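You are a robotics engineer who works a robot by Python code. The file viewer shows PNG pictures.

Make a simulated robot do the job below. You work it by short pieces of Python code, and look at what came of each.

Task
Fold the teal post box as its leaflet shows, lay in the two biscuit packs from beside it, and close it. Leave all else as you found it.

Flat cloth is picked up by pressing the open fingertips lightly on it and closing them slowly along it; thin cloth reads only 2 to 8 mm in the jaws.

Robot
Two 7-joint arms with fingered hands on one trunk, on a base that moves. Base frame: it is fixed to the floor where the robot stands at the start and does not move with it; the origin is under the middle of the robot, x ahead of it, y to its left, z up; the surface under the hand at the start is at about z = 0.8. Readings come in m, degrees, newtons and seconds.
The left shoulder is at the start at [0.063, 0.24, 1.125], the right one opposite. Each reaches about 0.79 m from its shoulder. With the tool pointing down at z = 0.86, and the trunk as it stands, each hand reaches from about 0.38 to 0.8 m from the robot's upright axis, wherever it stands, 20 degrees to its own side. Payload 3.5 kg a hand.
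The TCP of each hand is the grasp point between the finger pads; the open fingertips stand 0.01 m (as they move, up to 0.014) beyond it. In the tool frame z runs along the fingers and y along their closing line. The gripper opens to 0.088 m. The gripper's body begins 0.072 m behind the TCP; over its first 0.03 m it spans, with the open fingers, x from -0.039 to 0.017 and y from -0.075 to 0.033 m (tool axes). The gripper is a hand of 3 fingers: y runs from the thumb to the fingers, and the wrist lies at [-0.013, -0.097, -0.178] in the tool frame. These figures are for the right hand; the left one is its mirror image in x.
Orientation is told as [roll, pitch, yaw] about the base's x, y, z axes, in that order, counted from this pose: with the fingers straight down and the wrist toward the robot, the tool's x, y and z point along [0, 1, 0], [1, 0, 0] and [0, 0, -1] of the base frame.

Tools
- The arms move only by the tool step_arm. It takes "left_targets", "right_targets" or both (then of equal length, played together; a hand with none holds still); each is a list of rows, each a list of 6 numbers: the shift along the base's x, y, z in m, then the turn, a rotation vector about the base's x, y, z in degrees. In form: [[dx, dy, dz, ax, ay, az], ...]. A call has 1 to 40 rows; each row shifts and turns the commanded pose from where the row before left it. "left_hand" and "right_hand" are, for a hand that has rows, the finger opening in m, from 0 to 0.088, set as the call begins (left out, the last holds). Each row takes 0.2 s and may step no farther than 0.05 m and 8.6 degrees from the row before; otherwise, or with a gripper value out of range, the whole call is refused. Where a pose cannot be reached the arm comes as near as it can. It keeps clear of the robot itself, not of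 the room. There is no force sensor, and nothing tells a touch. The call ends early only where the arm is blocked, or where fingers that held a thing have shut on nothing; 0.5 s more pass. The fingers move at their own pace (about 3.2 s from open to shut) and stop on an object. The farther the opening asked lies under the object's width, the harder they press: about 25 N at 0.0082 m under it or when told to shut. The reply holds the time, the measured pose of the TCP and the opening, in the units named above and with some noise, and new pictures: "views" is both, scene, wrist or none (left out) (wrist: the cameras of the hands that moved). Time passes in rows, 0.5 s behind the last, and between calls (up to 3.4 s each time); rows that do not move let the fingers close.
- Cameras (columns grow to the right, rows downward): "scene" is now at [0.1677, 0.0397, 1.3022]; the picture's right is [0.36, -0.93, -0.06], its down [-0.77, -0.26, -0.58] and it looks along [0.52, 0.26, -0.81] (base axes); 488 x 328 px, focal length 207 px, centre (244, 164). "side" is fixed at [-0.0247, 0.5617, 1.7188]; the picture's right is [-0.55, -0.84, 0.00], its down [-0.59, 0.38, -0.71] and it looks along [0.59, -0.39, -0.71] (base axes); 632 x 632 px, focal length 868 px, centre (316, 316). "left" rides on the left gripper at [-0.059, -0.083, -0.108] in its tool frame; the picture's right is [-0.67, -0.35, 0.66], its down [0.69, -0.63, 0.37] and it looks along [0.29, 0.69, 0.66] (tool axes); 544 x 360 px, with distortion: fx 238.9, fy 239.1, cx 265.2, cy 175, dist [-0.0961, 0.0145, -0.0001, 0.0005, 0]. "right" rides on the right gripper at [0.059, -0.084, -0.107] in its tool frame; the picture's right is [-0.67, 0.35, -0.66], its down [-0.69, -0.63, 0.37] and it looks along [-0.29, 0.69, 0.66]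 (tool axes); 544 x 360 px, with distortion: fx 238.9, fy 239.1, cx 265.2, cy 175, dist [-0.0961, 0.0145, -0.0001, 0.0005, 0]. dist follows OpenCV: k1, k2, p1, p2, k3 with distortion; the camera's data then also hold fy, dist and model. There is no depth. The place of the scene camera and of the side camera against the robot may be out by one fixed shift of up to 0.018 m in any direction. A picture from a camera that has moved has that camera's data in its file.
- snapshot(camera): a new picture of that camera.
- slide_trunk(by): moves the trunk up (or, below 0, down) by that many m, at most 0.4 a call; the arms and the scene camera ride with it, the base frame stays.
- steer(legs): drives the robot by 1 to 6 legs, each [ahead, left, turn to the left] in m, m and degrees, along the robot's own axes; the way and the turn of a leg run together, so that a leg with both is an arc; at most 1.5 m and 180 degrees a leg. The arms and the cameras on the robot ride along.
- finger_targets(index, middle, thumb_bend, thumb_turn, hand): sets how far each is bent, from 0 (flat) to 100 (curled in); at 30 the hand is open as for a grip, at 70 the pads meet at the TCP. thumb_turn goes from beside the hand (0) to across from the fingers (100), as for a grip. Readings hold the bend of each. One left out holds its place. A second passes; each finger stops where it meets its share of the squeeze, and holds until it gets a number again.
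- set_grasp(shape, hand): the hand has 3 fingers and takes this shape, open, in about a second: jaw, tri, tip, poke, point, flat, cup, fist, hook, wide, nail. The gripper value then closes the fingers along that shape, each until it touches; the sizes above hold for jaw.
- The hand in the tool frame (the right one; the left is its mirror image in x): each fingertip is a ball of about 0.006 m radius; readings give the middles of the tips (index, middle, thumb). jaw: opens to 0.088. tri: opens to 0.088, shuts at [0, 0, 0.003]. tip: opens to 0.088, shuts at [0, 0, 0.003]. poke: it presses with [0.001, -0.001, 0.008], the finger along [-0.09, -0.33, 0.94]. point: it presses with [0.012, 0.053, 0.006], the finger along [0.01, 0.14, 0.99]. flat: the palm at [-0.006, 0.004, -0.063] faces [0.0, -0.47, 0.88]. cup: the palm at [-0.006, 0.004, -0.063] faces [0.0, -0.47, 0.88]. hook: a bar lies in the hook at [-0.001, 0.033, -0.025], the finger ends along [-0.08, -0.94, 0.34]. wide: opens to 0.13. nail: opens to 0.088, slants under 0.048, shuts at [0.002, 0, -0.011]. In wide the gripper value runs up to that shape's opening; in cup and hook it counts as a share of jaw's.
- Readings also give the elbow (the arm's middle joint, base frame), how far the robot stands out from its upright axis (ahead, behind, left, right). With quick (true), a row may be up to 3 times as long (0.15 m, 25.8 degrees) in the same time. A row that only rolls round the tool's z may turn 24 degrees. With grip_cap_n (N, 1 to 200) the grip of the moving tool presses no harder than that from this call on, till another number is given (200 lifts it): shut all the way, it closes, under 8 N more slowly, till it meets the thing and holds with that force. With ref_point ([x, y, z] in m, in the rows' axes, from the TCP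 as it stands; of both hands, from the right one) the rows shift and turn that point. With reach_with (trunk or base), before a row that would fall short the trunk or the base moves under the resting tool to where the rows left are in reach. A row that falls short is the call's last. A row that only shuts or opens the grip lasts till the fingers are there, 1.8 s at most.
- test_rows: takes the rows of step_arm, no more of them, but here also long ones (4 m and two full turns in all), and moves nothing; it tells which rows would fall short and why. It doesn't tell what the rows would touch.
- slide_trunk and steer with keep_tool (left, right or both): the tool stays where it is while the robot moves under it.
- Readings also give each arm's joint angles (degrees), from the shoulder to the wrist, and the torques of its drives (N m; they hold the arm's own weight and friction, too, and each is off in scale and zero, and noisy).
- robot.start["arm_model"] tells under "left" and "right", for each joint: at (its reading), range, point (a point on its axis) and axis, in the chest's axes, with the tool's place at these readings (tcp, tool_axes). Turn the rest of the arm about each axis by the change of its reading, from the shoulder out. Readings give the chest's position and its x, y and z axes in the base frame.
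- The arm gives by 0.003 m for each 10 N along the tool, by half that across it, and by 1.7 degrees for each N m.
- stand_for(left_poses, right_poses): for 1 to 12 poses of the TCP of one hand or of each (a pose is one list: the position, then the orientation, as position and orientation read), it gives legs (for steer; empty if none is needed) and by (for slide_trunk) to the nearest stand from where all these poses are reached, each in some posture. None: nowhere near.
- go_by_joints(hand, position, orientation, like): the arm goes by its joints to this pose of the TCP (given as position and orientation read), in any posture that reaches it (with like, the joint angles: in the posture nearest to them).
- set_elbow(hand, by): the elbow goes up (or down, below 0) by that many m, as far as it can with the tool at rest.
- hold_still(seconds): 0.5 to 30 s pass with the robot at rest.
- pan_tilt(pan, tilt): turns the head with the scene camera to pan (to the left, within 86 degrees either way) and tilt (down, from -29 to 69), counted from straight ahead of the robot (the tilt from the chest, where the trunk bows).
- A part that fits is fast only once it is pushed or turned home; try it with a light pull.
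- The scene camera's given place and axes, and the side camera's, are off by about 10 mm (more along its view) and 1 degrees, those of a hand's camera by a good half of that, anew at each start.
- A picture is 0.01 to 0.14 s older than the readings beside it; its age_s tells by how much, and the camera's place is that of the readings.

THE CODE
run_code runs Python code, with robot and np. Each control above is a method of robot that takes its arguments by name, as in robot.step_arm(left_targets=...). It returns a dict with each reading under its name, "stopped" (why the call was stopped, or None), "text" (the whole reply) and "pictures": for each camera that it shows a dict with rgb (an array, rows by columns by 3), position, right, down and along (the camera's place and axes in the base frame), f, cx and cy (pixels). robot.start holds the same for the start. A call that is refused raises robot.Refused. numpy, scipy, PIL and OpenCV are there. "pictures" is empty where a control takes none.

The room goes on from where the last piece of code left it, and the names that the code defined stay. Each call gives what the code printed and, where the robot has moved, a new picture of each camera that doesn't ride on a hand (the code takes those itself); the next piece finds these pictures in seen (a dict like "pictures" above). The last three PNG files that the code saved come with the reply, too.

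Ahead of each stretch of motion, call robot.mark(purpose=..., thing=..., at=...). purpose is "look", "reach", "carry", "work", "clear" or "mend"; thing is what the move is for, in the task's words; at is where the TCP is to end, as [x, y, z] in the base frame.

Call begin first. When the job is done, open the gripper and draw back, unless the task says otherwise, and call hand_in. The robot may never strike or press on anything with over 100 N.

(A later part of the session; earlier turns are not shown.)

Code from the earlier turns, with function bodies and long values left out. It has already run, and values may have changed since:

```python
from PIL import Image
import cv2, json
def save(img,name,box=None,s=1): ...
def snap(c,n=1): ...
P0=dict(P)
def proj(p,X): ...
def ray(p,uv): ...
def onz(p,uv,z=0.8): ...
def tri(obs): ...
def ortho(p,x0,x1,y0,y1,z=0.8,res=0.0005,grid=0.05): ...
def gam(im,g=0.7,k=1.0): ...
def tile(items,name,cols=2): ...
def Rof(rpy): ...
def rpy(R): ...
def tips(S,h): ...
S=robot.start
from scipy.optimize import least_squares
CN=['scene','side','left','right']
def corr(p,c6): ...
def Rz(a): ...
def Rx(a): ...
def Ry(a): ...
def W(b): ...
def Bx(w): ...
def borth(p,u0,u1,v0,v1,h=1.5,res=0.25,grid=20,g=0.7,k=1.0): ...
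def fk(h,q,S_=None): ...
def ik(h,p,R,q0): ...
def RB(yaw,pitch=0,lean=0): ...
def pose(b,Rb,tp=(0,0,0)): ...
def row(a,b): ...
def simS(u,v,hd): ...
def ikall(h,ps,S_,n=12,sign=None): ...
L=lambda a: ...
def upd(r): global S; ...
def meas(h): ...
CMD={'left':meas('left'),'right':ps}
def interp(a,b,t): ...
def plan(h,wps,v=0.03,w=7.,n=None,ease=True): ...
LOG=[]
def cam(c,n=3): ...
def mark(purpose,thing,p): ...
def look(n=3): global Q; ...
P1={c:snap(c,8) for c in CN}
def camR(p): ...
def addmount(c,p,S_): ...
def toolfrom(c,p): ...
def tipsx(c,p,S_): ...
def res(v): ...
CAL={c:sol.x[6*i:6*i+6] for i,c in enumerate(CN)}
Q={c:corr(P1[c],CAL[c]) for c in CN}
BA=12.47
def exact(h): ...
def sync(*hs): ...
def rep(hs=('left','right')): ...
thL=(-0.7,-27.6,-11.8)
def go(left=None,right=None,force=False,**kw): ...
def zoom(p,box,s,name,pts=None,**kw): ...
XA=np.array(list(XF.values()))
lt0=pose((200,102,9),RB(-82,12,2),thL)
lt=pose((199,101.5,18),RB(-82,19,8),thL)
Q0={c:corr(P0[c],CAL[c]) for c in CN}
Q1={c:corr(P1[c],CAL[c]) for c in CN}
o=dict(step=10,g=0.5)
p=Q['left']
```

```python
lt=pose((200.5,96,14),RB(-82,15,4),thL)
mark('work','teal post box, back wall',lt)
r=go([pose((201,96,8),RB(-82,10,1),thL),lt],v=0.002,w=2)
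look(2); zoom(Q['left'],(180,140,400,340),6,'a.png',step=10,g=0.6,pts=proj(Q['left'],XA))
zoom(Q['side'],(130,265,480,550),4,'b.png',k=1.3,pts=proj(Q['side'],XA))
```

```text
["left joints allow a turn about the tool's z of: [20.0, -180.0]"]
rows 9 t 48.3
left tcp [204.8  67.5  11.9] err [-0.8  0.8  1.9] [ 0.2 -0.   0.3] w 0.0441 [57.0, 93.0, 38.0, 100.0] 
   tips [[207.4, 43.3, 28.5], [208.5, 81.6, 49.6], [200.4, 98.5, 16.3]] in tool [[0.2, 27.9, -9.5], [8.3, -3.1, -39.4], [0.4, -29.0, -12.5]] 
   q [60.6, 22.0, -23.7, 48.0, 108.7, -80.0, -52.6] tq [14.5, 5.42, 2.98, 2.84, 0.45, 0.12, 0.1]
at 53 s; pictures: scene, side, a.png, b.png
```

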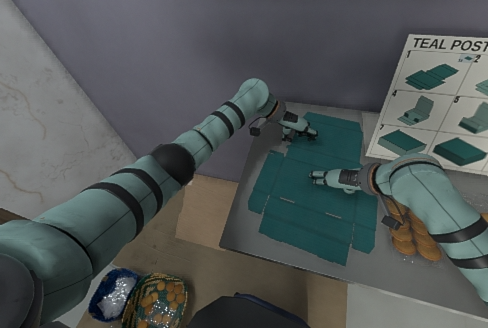

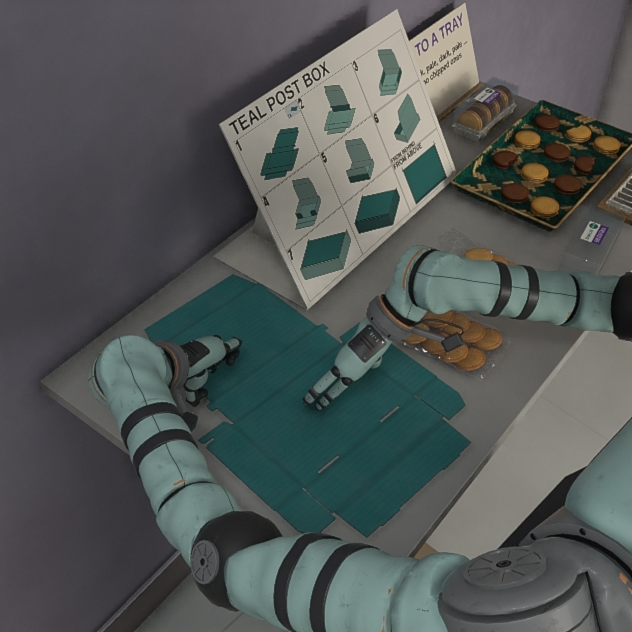

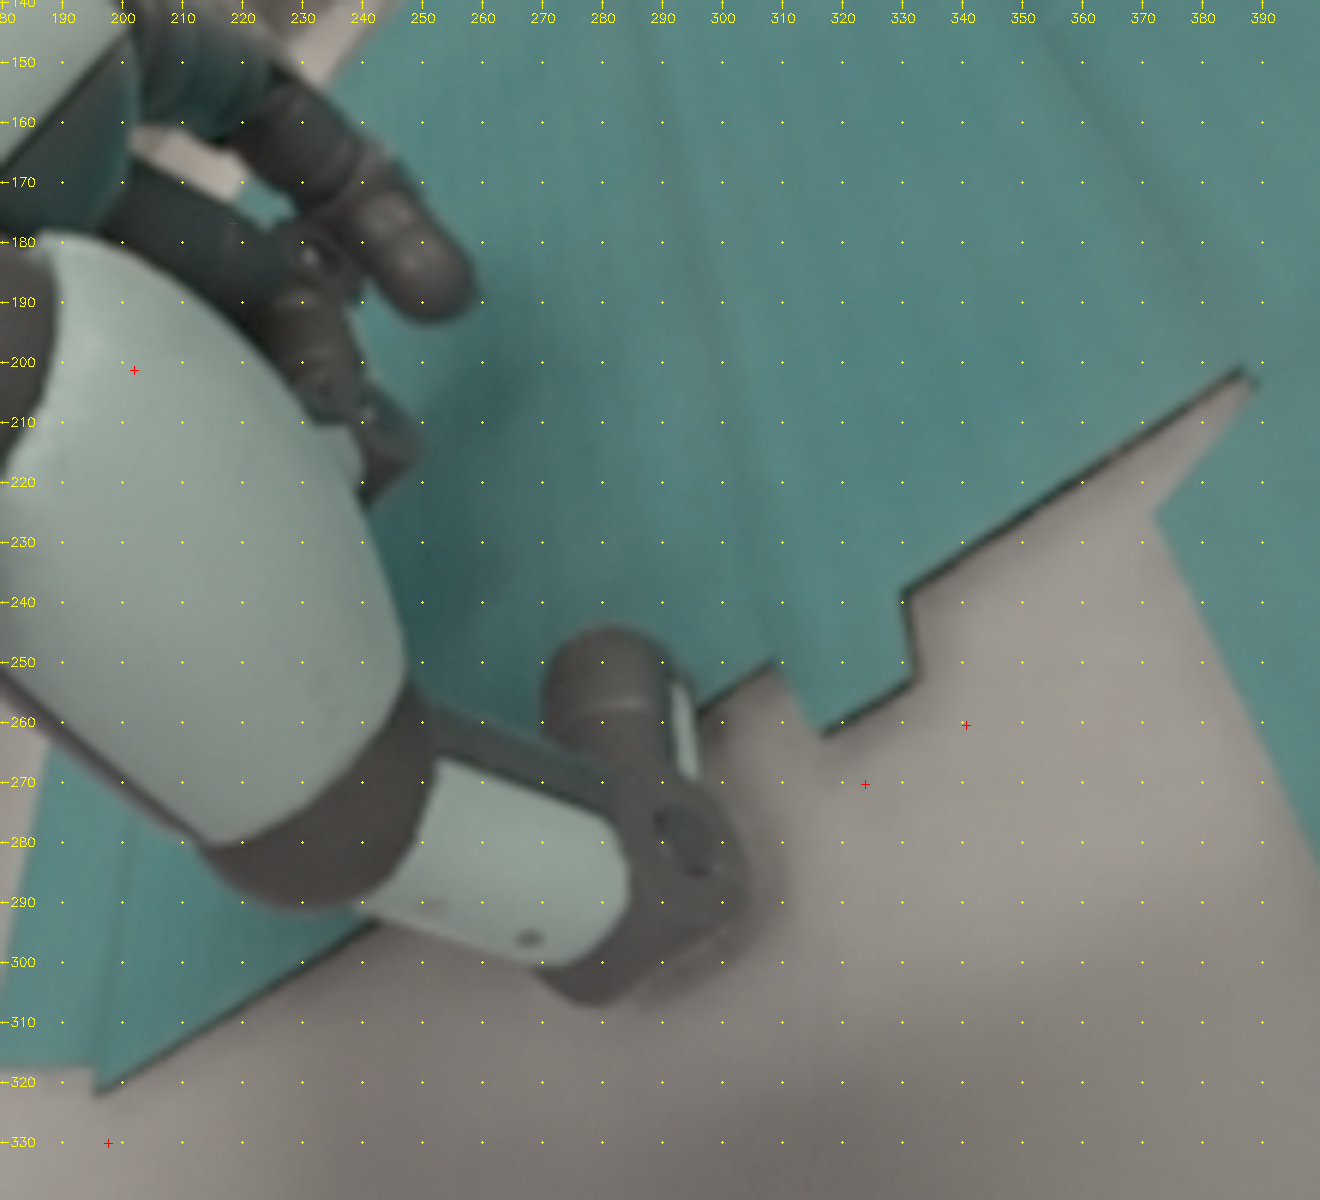

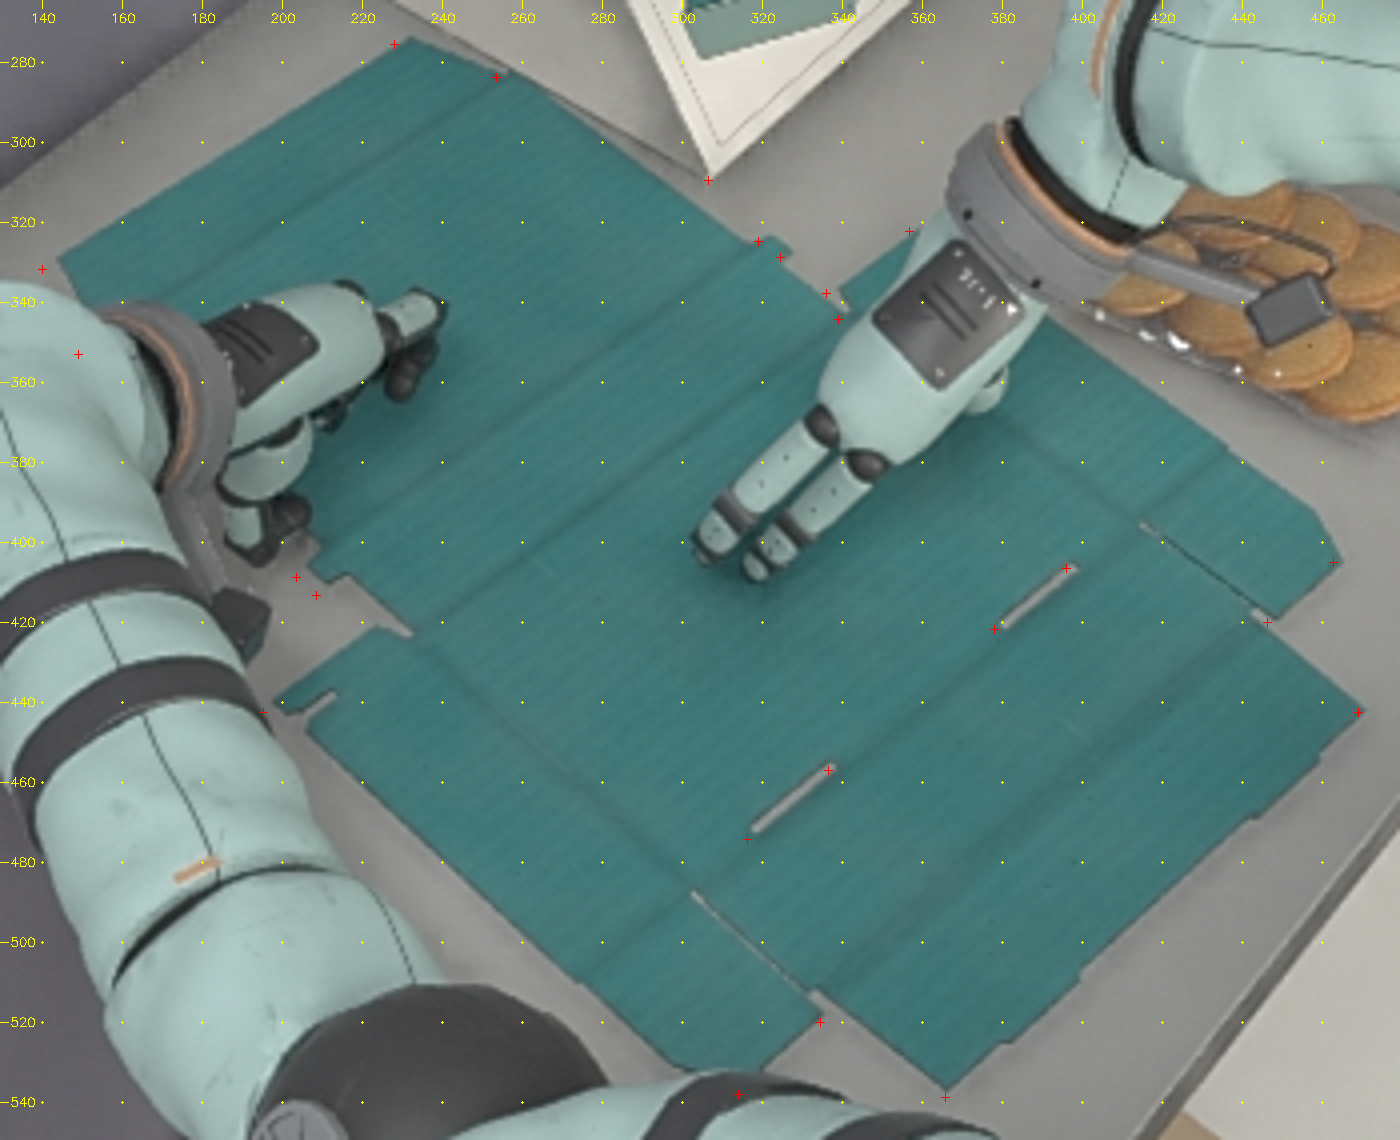

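```python
im=borth(Q0['side'],-200,260,-200,280,h=0,res=0.4,k=1.2); save(im,'a.png')
im=borth(Q1['scene'],-200,260,-200,280,h=0,res=0.4,k=1.2); save(im,'b.png')
def shift(p,d): return p[0]+Rz(BA)@np.array(d,float)/1000,p[1]
go([pose((190,110,35),RB(-82,18,4),thL),pose((55,245,25),RB(-90,30,10),thL)],[shift(CMD['right'],(-158,123,0))],test=True,v=0.012)
```

```text
22 every row is in reach
left fingertips at the last pose, as now bent (base frame): [[0.519, 0.356, 0.852], [0.515, 0.398, 0.864], [0.512, 0.406, 0.826]]
right fingertips at the last pose, as now bent (base frame): [[0.406, 0.253, 0.802], [0.417, 0.265, 0.808], [0.43, 0.165, 0.806]]
at 56 s; pictures: scene, side, a.png, b.png
```

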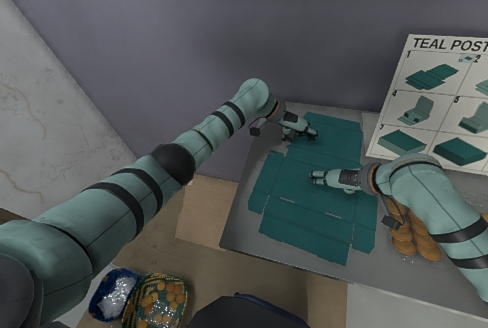

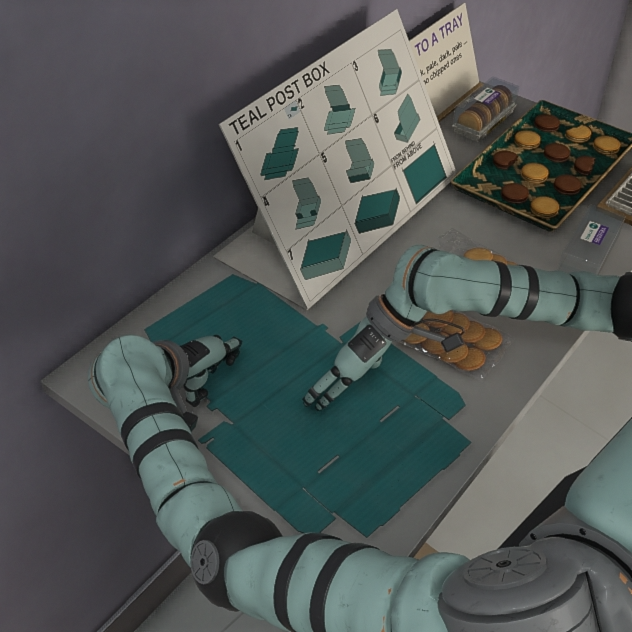

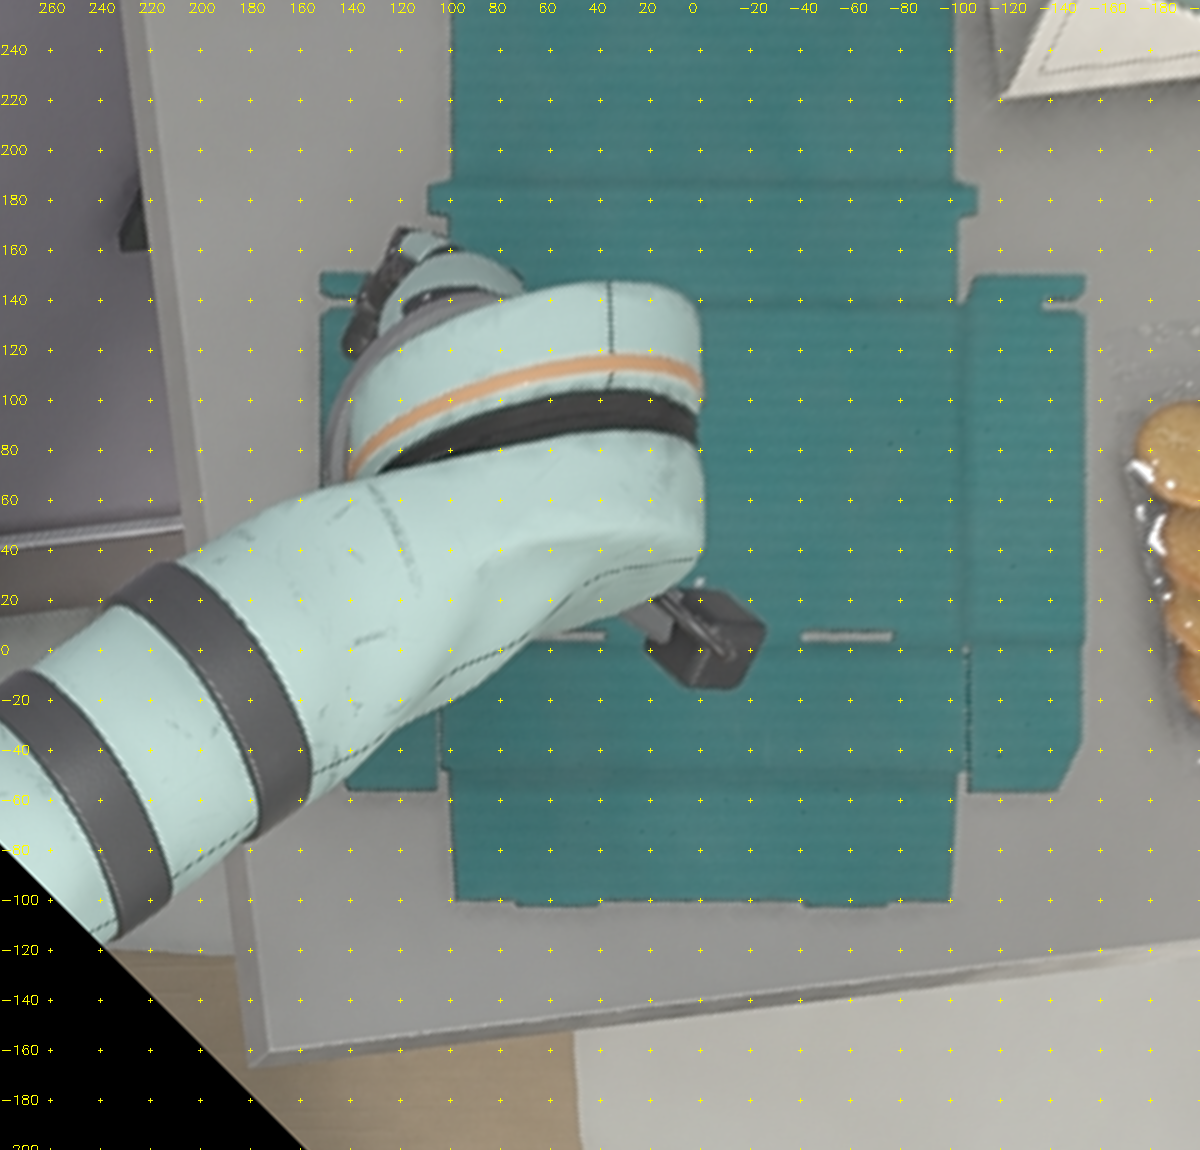

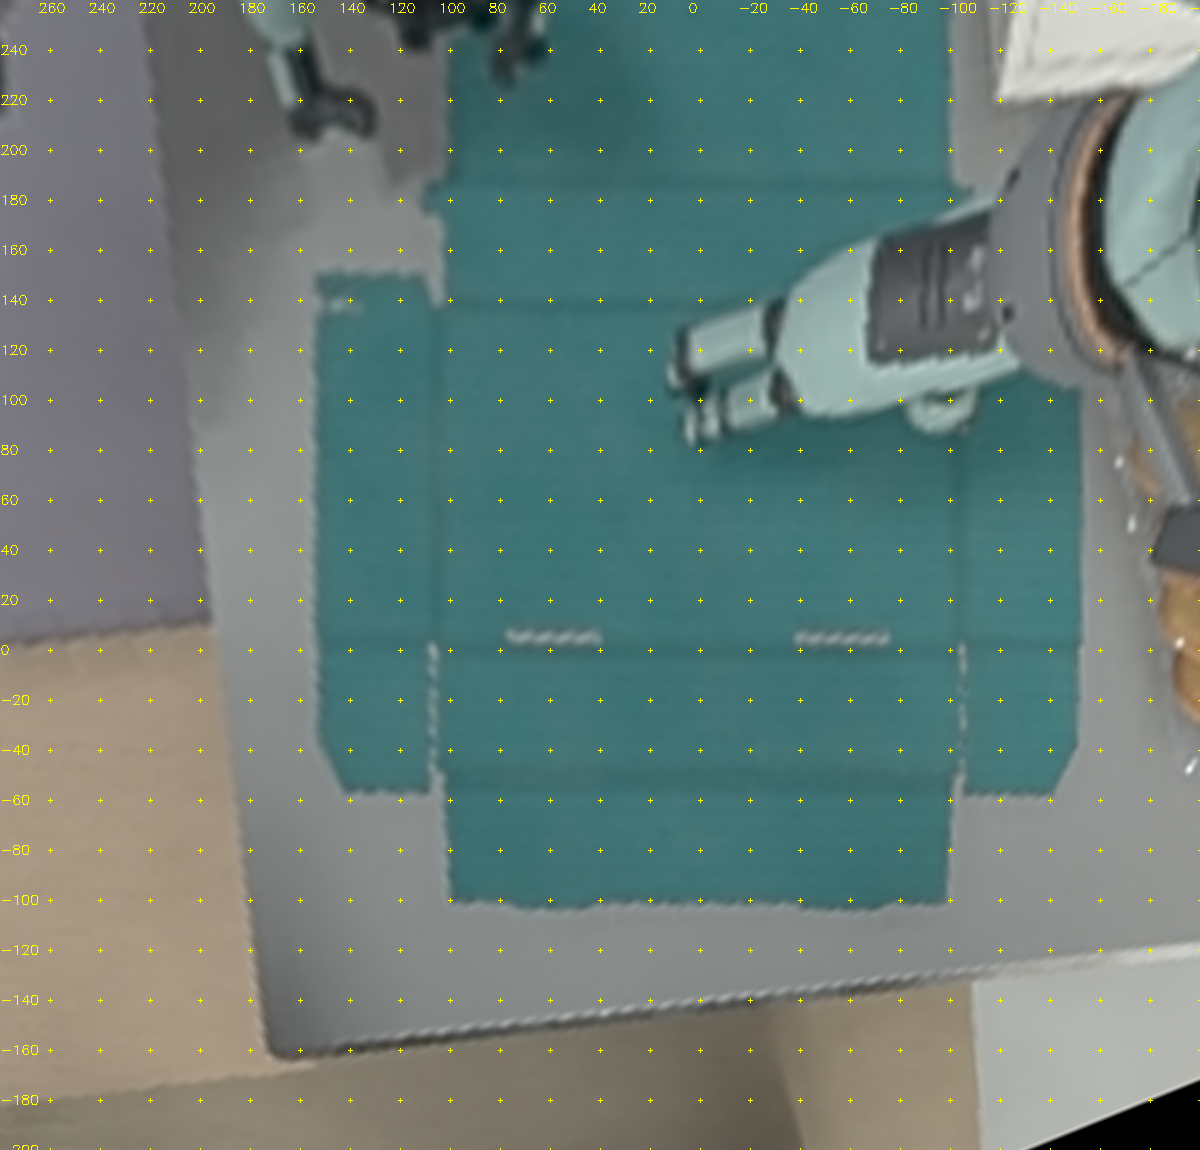

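```python
R_start=CMD['right']; R_end=shift(R_start,(-158,123,0))
mark('carry','teal post box',R_end)
r=go([pose((195,102,28),RB(-82,17,4),thL),pose((170,128,35),RB(-84,20,5),thL)],[interp(R_start,R_end,0.2)],v=0.007)
look(1)
zoom(Q['side'],(130,265,480,570),4,'b.png',k=1.3,pts=proj(Q['side'],XA+Rz(BA)@np.array([-31.6,24.6-3,0])/1000))
```

```text
["left joints allow a turn about the tool's z of: [40.0, -200.0]", "right joints allow a turn about the tool's z of: [80.0, -270.0]"]
rows 10 t 59.6
left tcp [171.8  99.   35.6] err [-2.1  0.8  1.9] [0.3 0.1 0.3] w 0.0441 [57.0, 93.0, 38.0, 100.0] 
   tips [[172.9, 76.1, 54.1], [175.2, 116.0, 72.0], [168.6, 130.4, 37.3]] in tool [[0.2, 27.9, -9.5], [8.3, -3.1, -39.4], [0.4, -29.0, -12.5]] 
   q [52.2, 28.8, -20.3, 63.6, 115.3, -84.5, -49.3] tq [13.92, 5.02, 3.39, 2.61, 0.57, 0.08, 0.1]
right tcp [ 48.3 -21.2  12.6] err [-0.2 -1.9  5.9] [ 0.9 -0.1  0.1] w 0.08 [39.0, 30.0, 35.0, 97.0] 
   tips [[45.4, 18.3, 6.7], [56.8, 28.7, 14.3], [49.1, -70.7, 10.6]] in tool [[5.1, 39.4, 5.1], [-8.3, 49.9, 2.6], [-0.1, -49.5, 1.1]] 
   q [41.2, 27.0, -39.0, 106.5, 70.1, -78.0, -18.1] tq [3.8, 1.72, -1.31, 0.64, 0.75, -1.15, -0.12]
at 63 s; pictures: scene, side, b.png
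```

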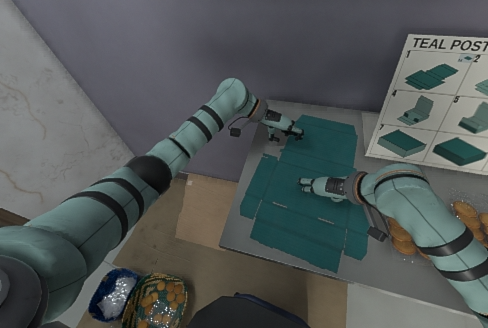

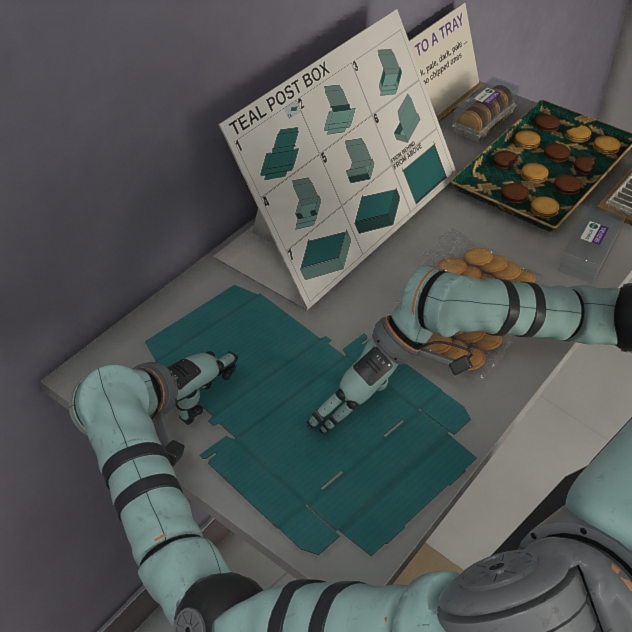

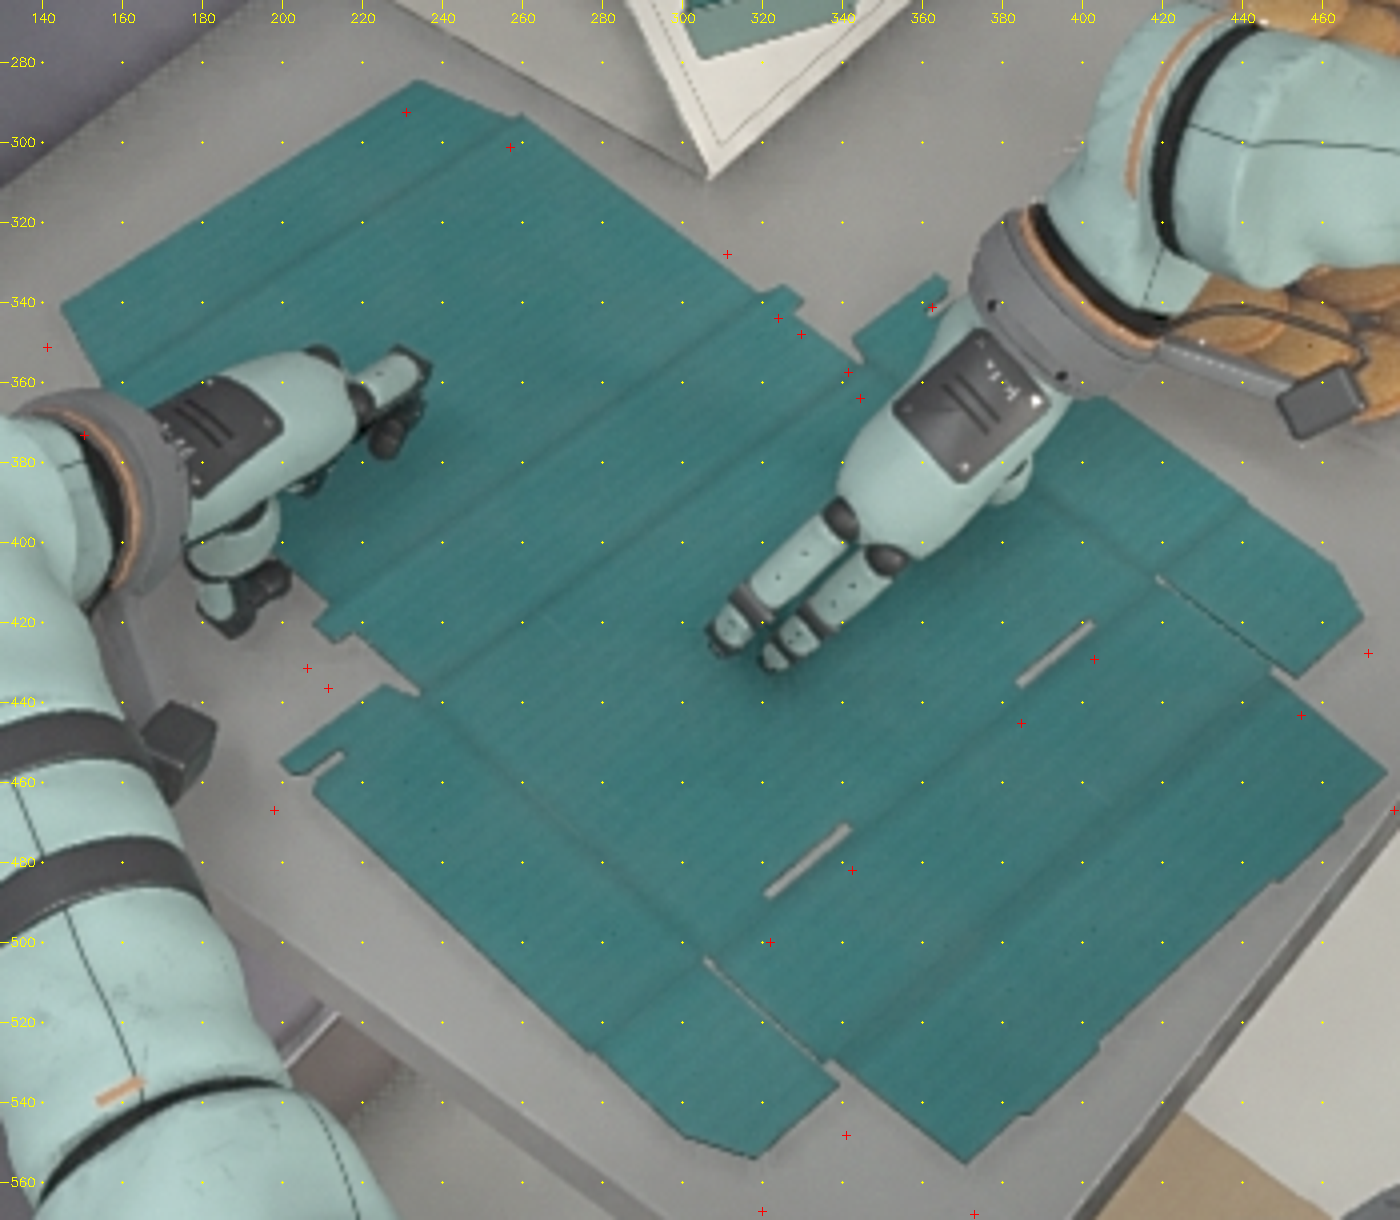

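```python
from scipy.ndimage import map_coordinates
BOX=dict(u=-21.,v=10.,yaw=-0.8,back=0.,lid=0.,flap=0.,sL=0.,sR=0.,eL=0.,eR=0.,front=0.,inner=0.)
def Hh(R=np.eye(3),t=(0,0,0)):
    M=np.eye(4);M[:3,:3]=R;M[:3,3]=t;return M
def hinge(p,R): return Hh(R,np.array(p)-R@np.array(p))
UB,UL,UF,VS=137.5,186.5,316.5,103.6
def frames(b):
    T={'base':Hh(Rz(b['yaw']),(b['u'],b['v'],0.9))}
    T['back']=T['base']@hinge((UB,0,0),Ry(-b['back'])); T['lid']=T['back']@hinge((UL,0,0),Ry(-b['lid'])); T['flap']=T['lid']@hinge((UF,0,0),Ry(-b['flap']))
    for k,s in(('L',1),('R',-1)):
        T['s'+k]=T['base']@hinge((0,s*VS,0),Rx(s*b['s'+k])); T['e'+k]=T['s'+k]@hinge((2.5,0,0),Ry(b['e'+k]))
    T['front']=T['base']@hinge((0,0,0),Ry(b['front'])); T['rim']=T['front']@hinge((-49,0,0),Ry(b['inner']/2)); T['inner']=T['rim']@hinge((-53.7,0,0),Ry(b['inner']/2))
    return T
sym=lambda l:l+[(u,-v) for u,v in l[::-1]]
PAN={'base':sym([(0,VS),(UB,VS)]),'back':sym([(UB,101.3),(172.5,101.3),(174,109.5),(185,109.5),(185.5,100),(UL,100)]),'lid':sym([(UL,100),(UF,100)]),'flap':sym([(UF,96),(358.3,84.3)]),
'front':sym([(0,104),(-49,104)]),'rim':sym([(-49,101),(-53.7,101)]),'inner':sym([(-53.7,100.5),(-100.7,98.5),(-100.7,74),(-102.7,73),(-102.7,42),(-100.7,41)])}
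for k,s in(('L',1),('R',-1)):
    PAN['s'+k]=[(u,s*v) for u,v in[(2.5,VS),(UB,VS),(149.4,108.5),(149.4,152.3),(142.3,152.3),(139.7,148),(139.7,135),(135.5,135),(135.5,148),(133,152.3),(2.5,152.3)]]
    PAN['e'+k]=[(u,s*v) for u,v in[(2.5,106.3),(2.5,151),(-37,151),(-56.8,141),(-56.8,106.3)]]
def pt(b,k,u,v,n=0): return (frames(b)[k]@[u,v,n,1])[:3]
def polys(b):
    T=frames(b); return {k:(np.c_[np.array(l),np.zeros(len(l)),np.ones(len(l))]@T[k].T)[:,:3] for k,l in PAN.items()}
def teal(p):
    a=p['rgb']; return (a[...,1]-a[...,0])/(a[...,1]+a[...,0]+8)
def fitbox(b,keys,cams,rad=(10,5,3,2),extra=[],quiet=False):
    b=dict(b)
    for R_ in rad:
        obs=[]; Pn=polys(b)
        for p in cams:
            tl_=teal(p); H_,W_=tl_.shape; mask=np.zeros((H_,W_),np.uint8); UV={k:proj(p,W(x)) for k,x in Pn.items()}
            for k,uv in UV.items():
                if np.isfinite(uv).all() and np.abs(uv).max()<3000: cv2.fillPoly(mask,[np.round(uv*8).astype(np.int32)],1,shift=3)
            idx=[];tg=[];ns=[]
            for k,x in Pn.items():
                for i in range(len(x)):
                    j=(i+1)%len(x); m=int(np.linalg.norm(x[j]-x[i])/6)
                    for t in (np.arange(m)+.5)/max(m,1):
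                        X=x[i]+(x[j]-x[i])*t; q=proj(p,W(X)); d=proj(p,W(X+(x[j]-x[i])*.01))-q
                        if not np.isfinite(q).all() or not(R_+4<q[0]<W_-R_-5 and R_+4<q[1]<H_-R_-5): continue
                        n=np.array([d[1],-d[0]])/np.linalg.norm(d); f=lambda s:mask[int(round(q[1]+s*n[1])),int(round(q[0]+s*n[0]))]
                        if f(3)==f(-3): continue
                        if f(3): n=-n
                        s=np.arange(-R_-2,R_+2.01,.25); pr=map_coordinates(tl_,[q[1]+s*n[1],q[0]+s*n[0]],order=1)
                        g=pr[:-12]-pr[12:]; a=np.argmax(g)
                        if g[a]<0.17: continue
                        seg=pr[a:a+13]; e=s[a]+0.25*(np.sum((seg-seg[-1])/(seg[0]-seg[-1]))-0.5)
                        idx.append((k,i,j,t));tg.append(q+(e+0.1)*n);ns.append(n)
            if idx: obs.append((p,idx,np.array(tg),np.array(ns)))
        x0=np.array([b[k] for k in keys])
        def f(v):
            bb=dict(b,**dict(zip(keys,v))); Pn=polys(bb); r=[(v-x0)*0.02]
            for p,idx,tg,ns in obs: r.append(((proj(p,W(np.array([Pn[k][i]*(1-t)+Pn[k][j]*t for k,i,j,t in idx])))-tg)*ns).sum(1))
            for p,a,uv in extra: r.append(2*(proj(p,W(pt(bb,*a)))-uv))
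            return np.concatenate(r)
        s=least_squares(f,x0,loss='cauchy',f_scale=R_/4); b.update(zip(keys,s.x))
    if not quiet: print({k:round(float(b[k]),1) for k in keys},'n',len(s.fun),'med',np.round(np.median(abs(s.fun)),2))
    return b
def over(c,b,name=None,box=None,size=1100,k=1.2,g=0.7,draw=True,pts=None,m=25):
    p=Q[c] if isinstance(c,str) else c; Pn=polys(b); H_,W_=p['rgb'].shape[:2]
    if box is None:
        if 'dist' in p: box=(0,0,W_,H_)
        else:
            uv=proj(p,W(np.concatenate(list(Pn.values())))); box=(max(0,int(uv[:,0].min())-m),max(0,int(uv[:,1].min())-m),min(W_,int(uv[:,0].max())+m),min(H_,int(uv[:,1].max())+m))
    s=size/max(box[2]-box[0],box[3]-box[1]); im,f=zoom(p,box,s,None,ret=True,k=k,g=g,pts=None if pts is None else proj(p,W(pts)))
    if draw:
        for x in Pn.values():
            for i in range(len(x)):
                X=W(np.linspace(x[i],x[(i+1)%len(x)],2+int(np.linalg.norm(x[i]-x[(i+1)%len(x)])/3)))
                for q,d in zip(proj(p,X),X-p['position']):
                    if np.isfinite(q).all() and abs(q).max()<2000 and d@p['along']/np.linalg.norm(d)>0.5: cv2.circle(im,f(*q),1,(255,60,60),-1)
    if name: Image.fromarray(im).save(name)
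    else: return im
BOX=fitbox(BOX,['u','v','yaw'],[Q['side'],Q['scene']]); over('scene',BOX,'a.png')
def force(h,S_,ref):
    q=np.array(S_[h+'_joint angles']); p0=fk(h,q,S_)[0]; J=np.array([(fk(h,q+np.eye(7)[i]*.1,S_)[0]-p0)/np.radians(.1) for i in range(7)])
    return np.linalg.lstsq(J,np.array(ref)-S_[h+'_joint torques'],rcond=None)[0]@Rz(BA)
for c,s in LOG[1:]: print(np.round(force('right',s,[10.4,2.5,4.1,3.5,.06,.27,.06]),1))
```

```text
{'u': -19.5, 'v': 10.4, 'yaw': -0.7} n 412 med 0.24
[ 0.1  0.1 -0.1]
[-1.7 -2.5  2.3]
[ 0.3 -0.6  3.1]
[-0.3  0.2  4.4]
[-1.7  0.7 10.9]
[-2.5  0.  12.1]
[-2.4  1.1 10.7]
[ 4.1 -3.1 14.4]
at 63 s; pictures: a.png
```

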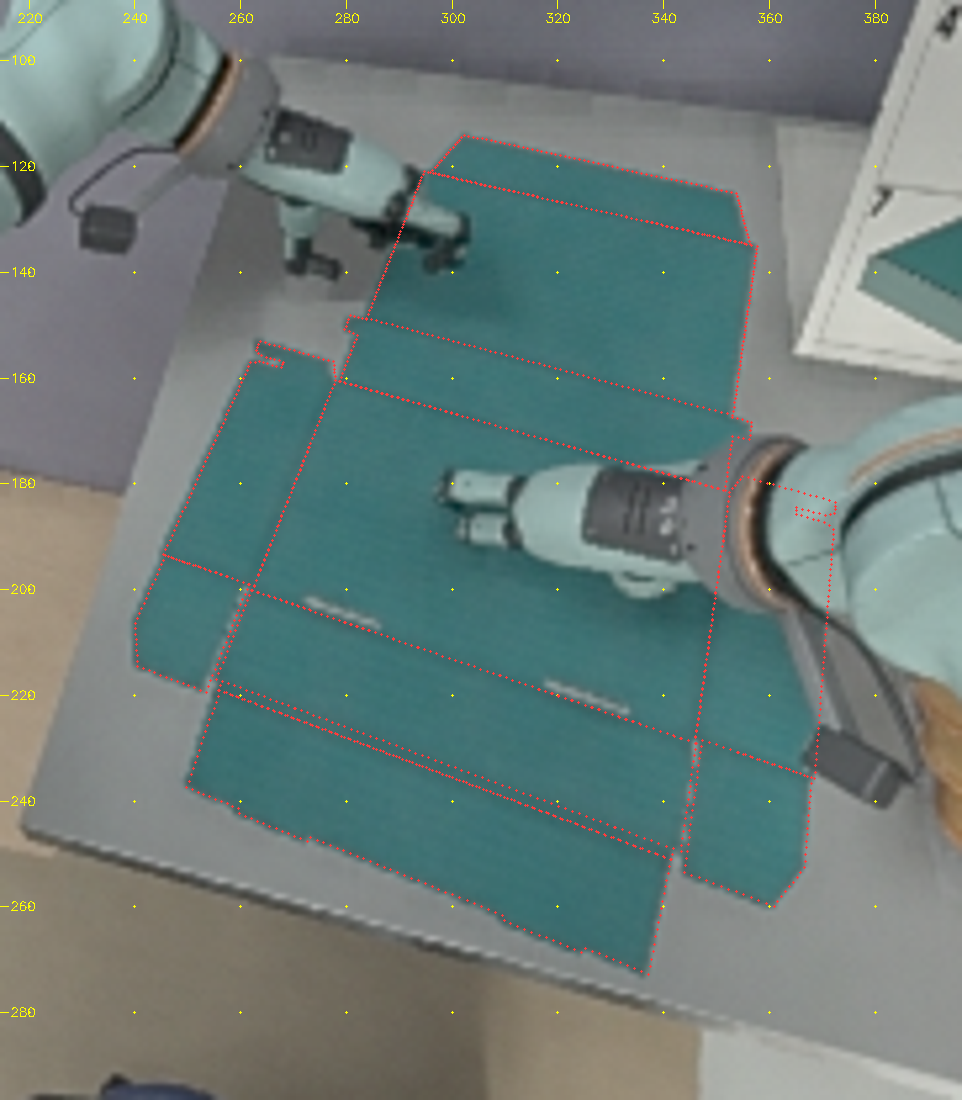

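```python
for h in('right','left'):
  for c,s in LOG[1:]:
    print(h,'cmd',np.round(Bx(c[h][0]),1),'read',np.round(Bx(s[h+'_position']),1),'fk',np.round(Bx(fk(h,s[h+'_joint angles'],s)[0]),1),s['chest position'],s['chest axes'][0])
zoom(Q['right'],(150,120,330,345),5,'a.png',g=0.5); zoom(Q['left'],(300,0,480,140),7,'b.png',g=0.6)
```

```text
right cmd [ 80.  -44.8  12.1] read [ 79.5 -45.1  15.6] fk [ 77.  -45.4  14.2] [0.1208, 0.0585, 1.1354] [0.9637, 0.2102, -0.1644]
right cmd [ 80.5 -43.9   9.6] read [ 81.6 -43.7   9.1] fk [ 78.1 -44.5  10.2] [0.1206, 0.0583, 1.1353] [0.9638, 0.2102, -0.1642]
right cmd [ 80.1 -43.9   7.5] read [ 80.7 -44.4   9.4] fk [ 77.3 -44.7   8.8] [0.1204, 0.0581, 1.1353] [0.9638, 0.2102, -0.164]
right cmd [ 80.1 -43.9   6.7] read [ 80.6 -43.9   9.7] fk [ 78.4 -44.5   8.4] [0.1207, 0.0574, 1.1338] [0.9639, 0.2102, -0.1632]
right cmd [ 80.1 -43.9   6.7] read [ 81.  -43.   11.6] fk [ 78.  -44.   10.5] [0.1205, 0.0577, 1.1338] [0.964, 0.2102, -0.1631]
right cmd [ 80.1 -43.9   6.7] read [ 80.7 -43.   11.9] fk [ 77.4 -43.5  10.7] [0.1192, 0.0581, 1.1339] [0.9641, 0.2102, -0.1624]
right cmd [ 80.1 -43.9   6.7] read [ 80.6 -43.4  11.9] fk [ 76.4 -43.   10.4] [0.1192, 0.058, 1.1335] [0.964, 0.2102, -0.1629]
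right cmd [ 48.5 -19.3   6.7] read [ 49.1 -19.7  11.8] fk [ 46.3 -21.   11.8] [0.1198, 0.0564, 1.1345] [0.964, 0.2102, -0.163]
left cmd [222.7  84.    2.2] read [211.4  84.9  12.7] fk [208.2  84.1  12.7] [0.1208, 0.0585, 1.1354] [0.9637, 0.2102, -0.1644]
left cmd [204.7  84.4   2.2] read [202.8  84.1   3.3] fk [200.5  83.4   3.1] [0.1206, 0.0583, 1.1353] [0.9638, 0.2102, -0.1642]
left cmd [204.7  84.4  -1.8] read [203.4  83.8  -0.7] fk [200.5  83.8  -0.5] [0.1204, 0.0581, 1.1353] [0.9638, 0.2102, -0.164]
left cmd [204.7  73.9  -3.2] read [203.2  73.2  -1.1] fk [201.3  72.3  -2.1] [0.1207, 0.0574, 1.1338] [0.9639, 0.2102, -0.1632]
left cmd [204.1  72.   16.5] read [203.3  71.8  17.6] fk [200.5  71.   16.6] [0.1205, 0.0577, 1.1338] [0.964, 0.2102, -0.1631]
left cmd [205.7  67.5  -3.5] read [204.2  68.5  -2. ] fk [202.2  68.   -1.9] [0.1192, 0.0581, 1.1339] [0.9641, 0.2102, -0.1624]
left cmd [205.6  66.7  10.1] read [204.   67.   10.4] fk [201.1  66.    9.6] [0.1192, 0.058, 1.1335] [0.964, 0.2102, -0.1629]
left cmd [174.   98.3  33.7] read [171.3  98.3  34.6] fk [169.1  97.2  34.3] [0.1198, 0.0564, 1.1345] [0.964, 0.2102, -0.163]
at 63 s; pictures: a.png, b.png
```

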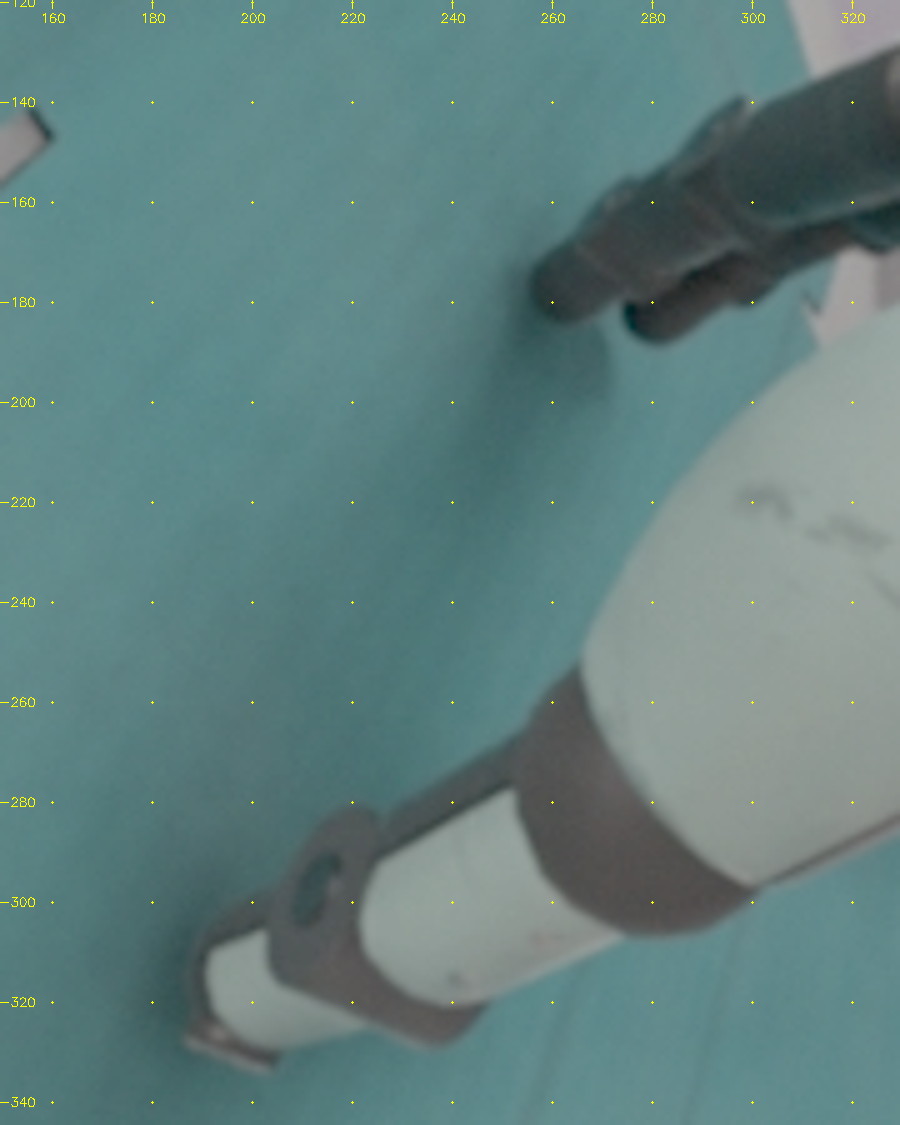

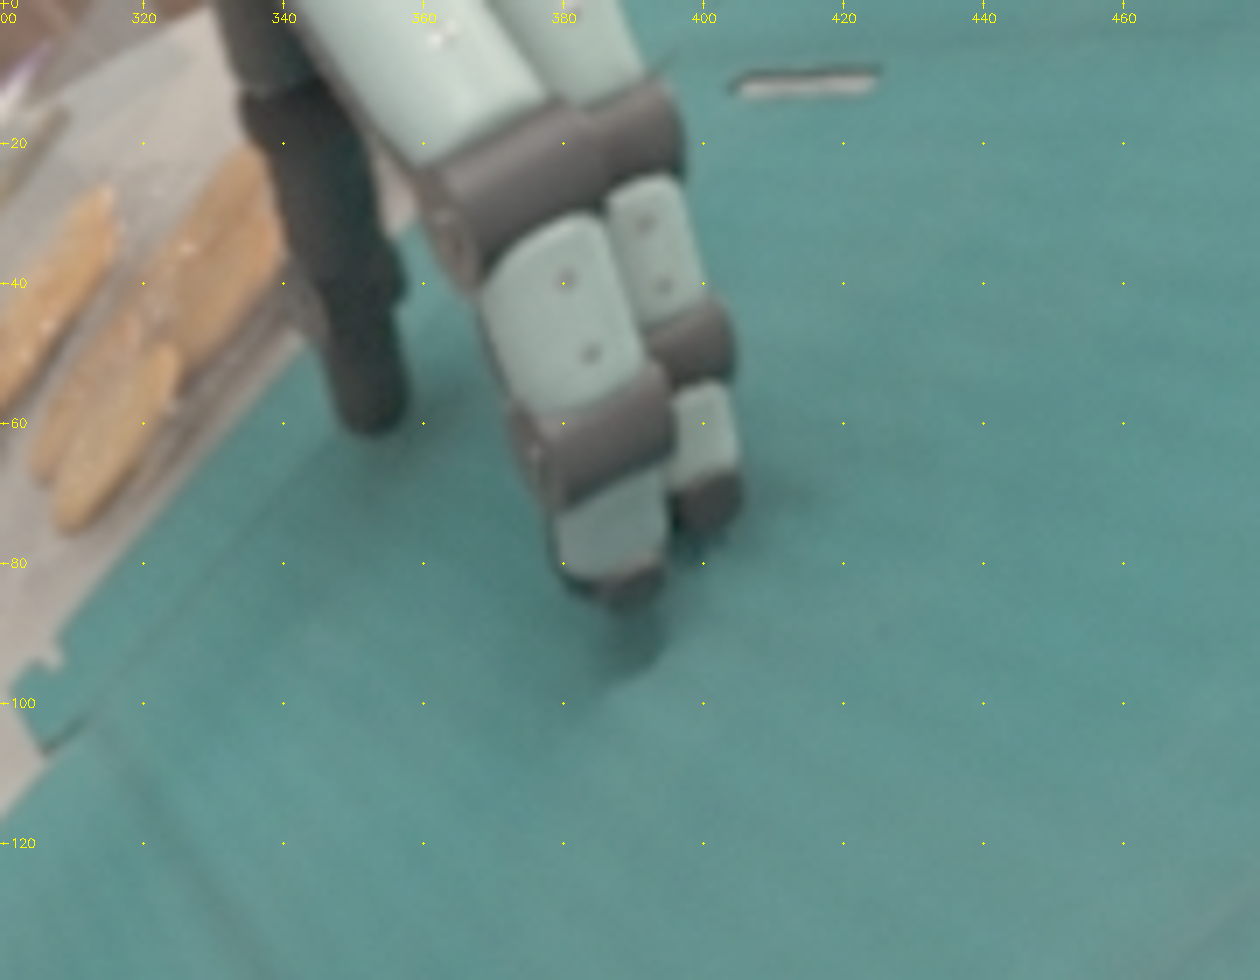

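```python
rt=pose((48,-18,22),RB(90,0,10))
mark('mend','teal post box',rt)
r=go(right=[shift(CMD['right'],(0,0,8)),rt],v=0.008,w=6,quiet=True)
r=upd(robot.set_grasp(shape='wide',hand='right')); rep(['right']); TQR=list(S['right_joint torques'])
```

```text
["right joints allow a turn about the tool's z of: [100.0, -230.0]"]
right tcp [ 49.  -18.9  23. ] err [ 1.  -0.9  1. ] [-0.  -0.2  0.2] w 0.1285 [13.0, 16.0, 0.0, 91.0] 
   tips [[41.4, 52.1, 34.4], [55.5, 51.8, 34.8], [46.1, -88.5, 34.3]] in tool [[5.2, 71.0, -12.6], [-8.8, 70.6, -10.5], [1.0, -69.6, -11.6]] 
   q [48.3, 27.5, -39.6, 100.0, 85.4, -85.4, -12.0] tq [10.62, 2.03, 4.23, 2.86, 0.11, 0.31, -0.01]
at 67 s; pictures: scene, side
```

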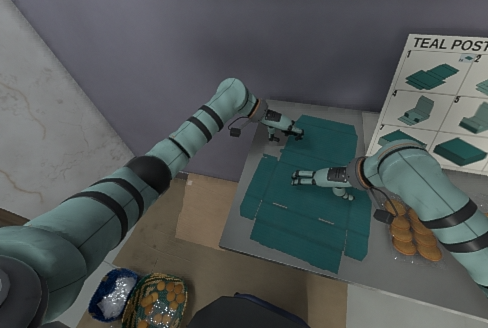

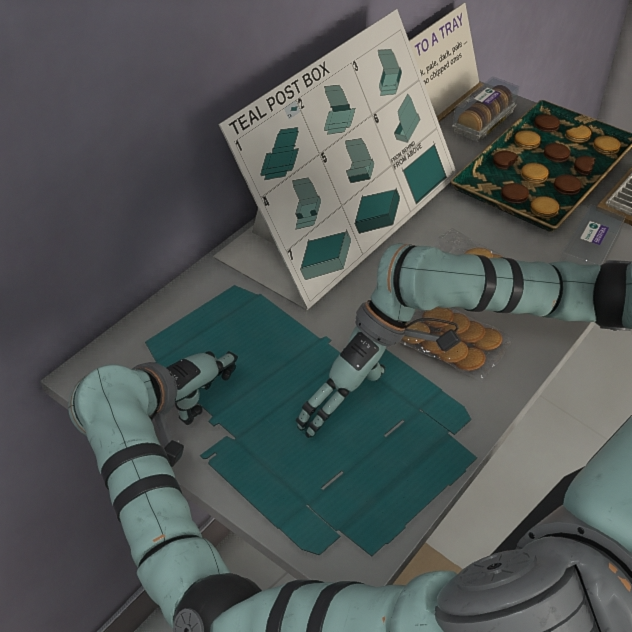

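```python
R_start=pose((48,-11,-5.5),RB(90,0,10)); R_end=shift(R_start,(-138.5,109.6,0))
mark('carry','teal post box',R_end)
r=go(right=[shift(R_start,(0,0,8)),R_start],v=0.005); print(force('right',S,TQR))
```

```text
["right joints allow a turn about the tool's z of: [90.0, -220.0]"]
rows 8 t 69.0
right tcp [ 48.  -11.7  -3.8] err [ 0.  -0.7  1.7] [ 0.  -0.2  0.1] w 0.13 [12.0, 15.0, 0.0, 100.0] 
   tips [[40.7, 59.8, 8.5], [54.8, 59.1, 9.6], [46.1, -82.5, 9.8]] in tool [[4.9, 71.6, -13.3], [-9.2, 70.8, -11.9], [-0.4, -70.8, -13.8]] 
   q [45.8, 24.8, -39.8, 96.8, 81.9, -83.0, -16.0] tq [9.59, 1.09, 2.92, 3.31, -0.03, -0.04, 0.01]
[ 2.4382 -1.0146  1.3652]
at 69 s; pictures: scene, side
```

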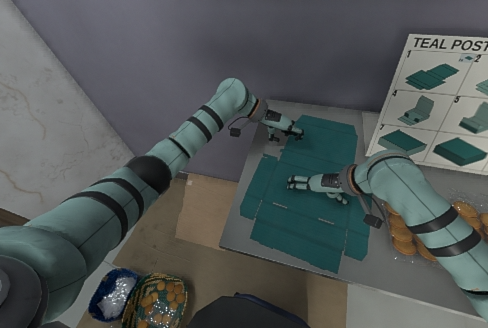

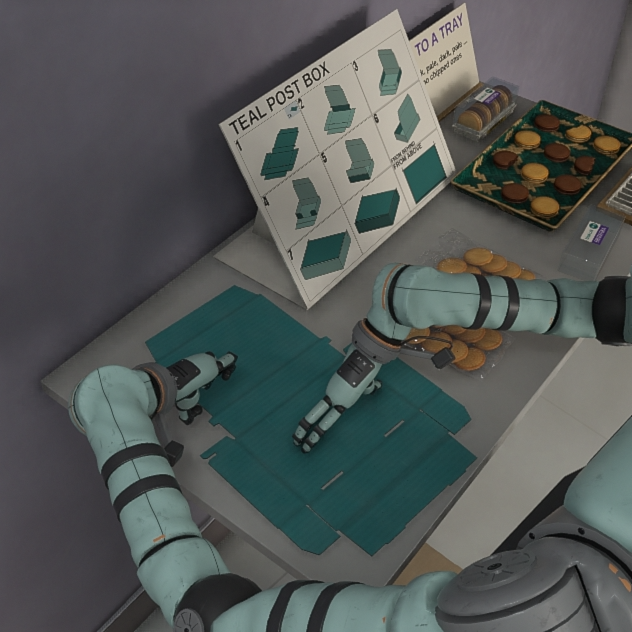

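```python
R_start=shift(R_start,(0,0,-1)); R_end=shift(R_end,(0,0,-1))
r=go([pose((112,187,32),RB(-88,26,8),thL)],[interp(R_start,R_end,0.01),interp(R_start,R_end,0.5)],v=0.009); print(force('right',S,TQR))
look(1); BOX.update(u=-87,v=63); BOX=fitbox(BOX,['u','v','yaw'],[Q['side'],Q['scene']]); over('scene',BOX,'a.png',size=800)
```

```text
["left joints allow a turn about the tool's z of: [180.0, -180.0]", "right joints allow a turn about the tool's z of: [80.0, -240.0]"]
rows 12 t 71.9
left tcp [110.3 157.9  35.3] err [-3.3  0.9  1.6] [0.1 0.1 0.1] w 0.0441 [57.0, 93.0, 38.0, 100.0] 
   tips [[108.4, 137.0, 56.0], [113.1, 178.2, 70.1], [109.7, 189.5, 33.8]] in tool [[0.2, 27.9, -9.5], [8.3, -3.1, -39.4], [0.4, -29.0, -12.5]] 
   q [38.6, 36.3, -13.9, 77.5, 126.9, -90.1, -54.1] tq [11.0, 7.58, 4.01, 2.87, 0.57, 0.14, 0.16]
right tcp [-21.3  44.   -6.3] err [-0.   0.2  0.2] [ 0.2 -0.2  0.1] w 0.13 [13.0, 16.0, 0.0, 100.0] 
   tips [[-29.0, 114.4, 5.1], [-14.0, 114.1, 6.5], [-23.2, -26.8, 7.1]] in tool [[5.5, 70.4, -12.3], [-9.5, 70.1, -11.0], [-0.4, -70.8, -13.8]] 
   q [42.6, 19.3, -46.4, 106.3, 71.3, -85.7, -2.2] tq [6.72, -0.41, 1.54, 2.72, 0.25, -0.18, -0.1]
[ 4.8895 -4.1354  6.4862]
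{'u': -86.4, 'v': 62.1, 'yaw': -1.0} n 412 med 0.25
at 72 s; pictures: scene, side, a.png
```

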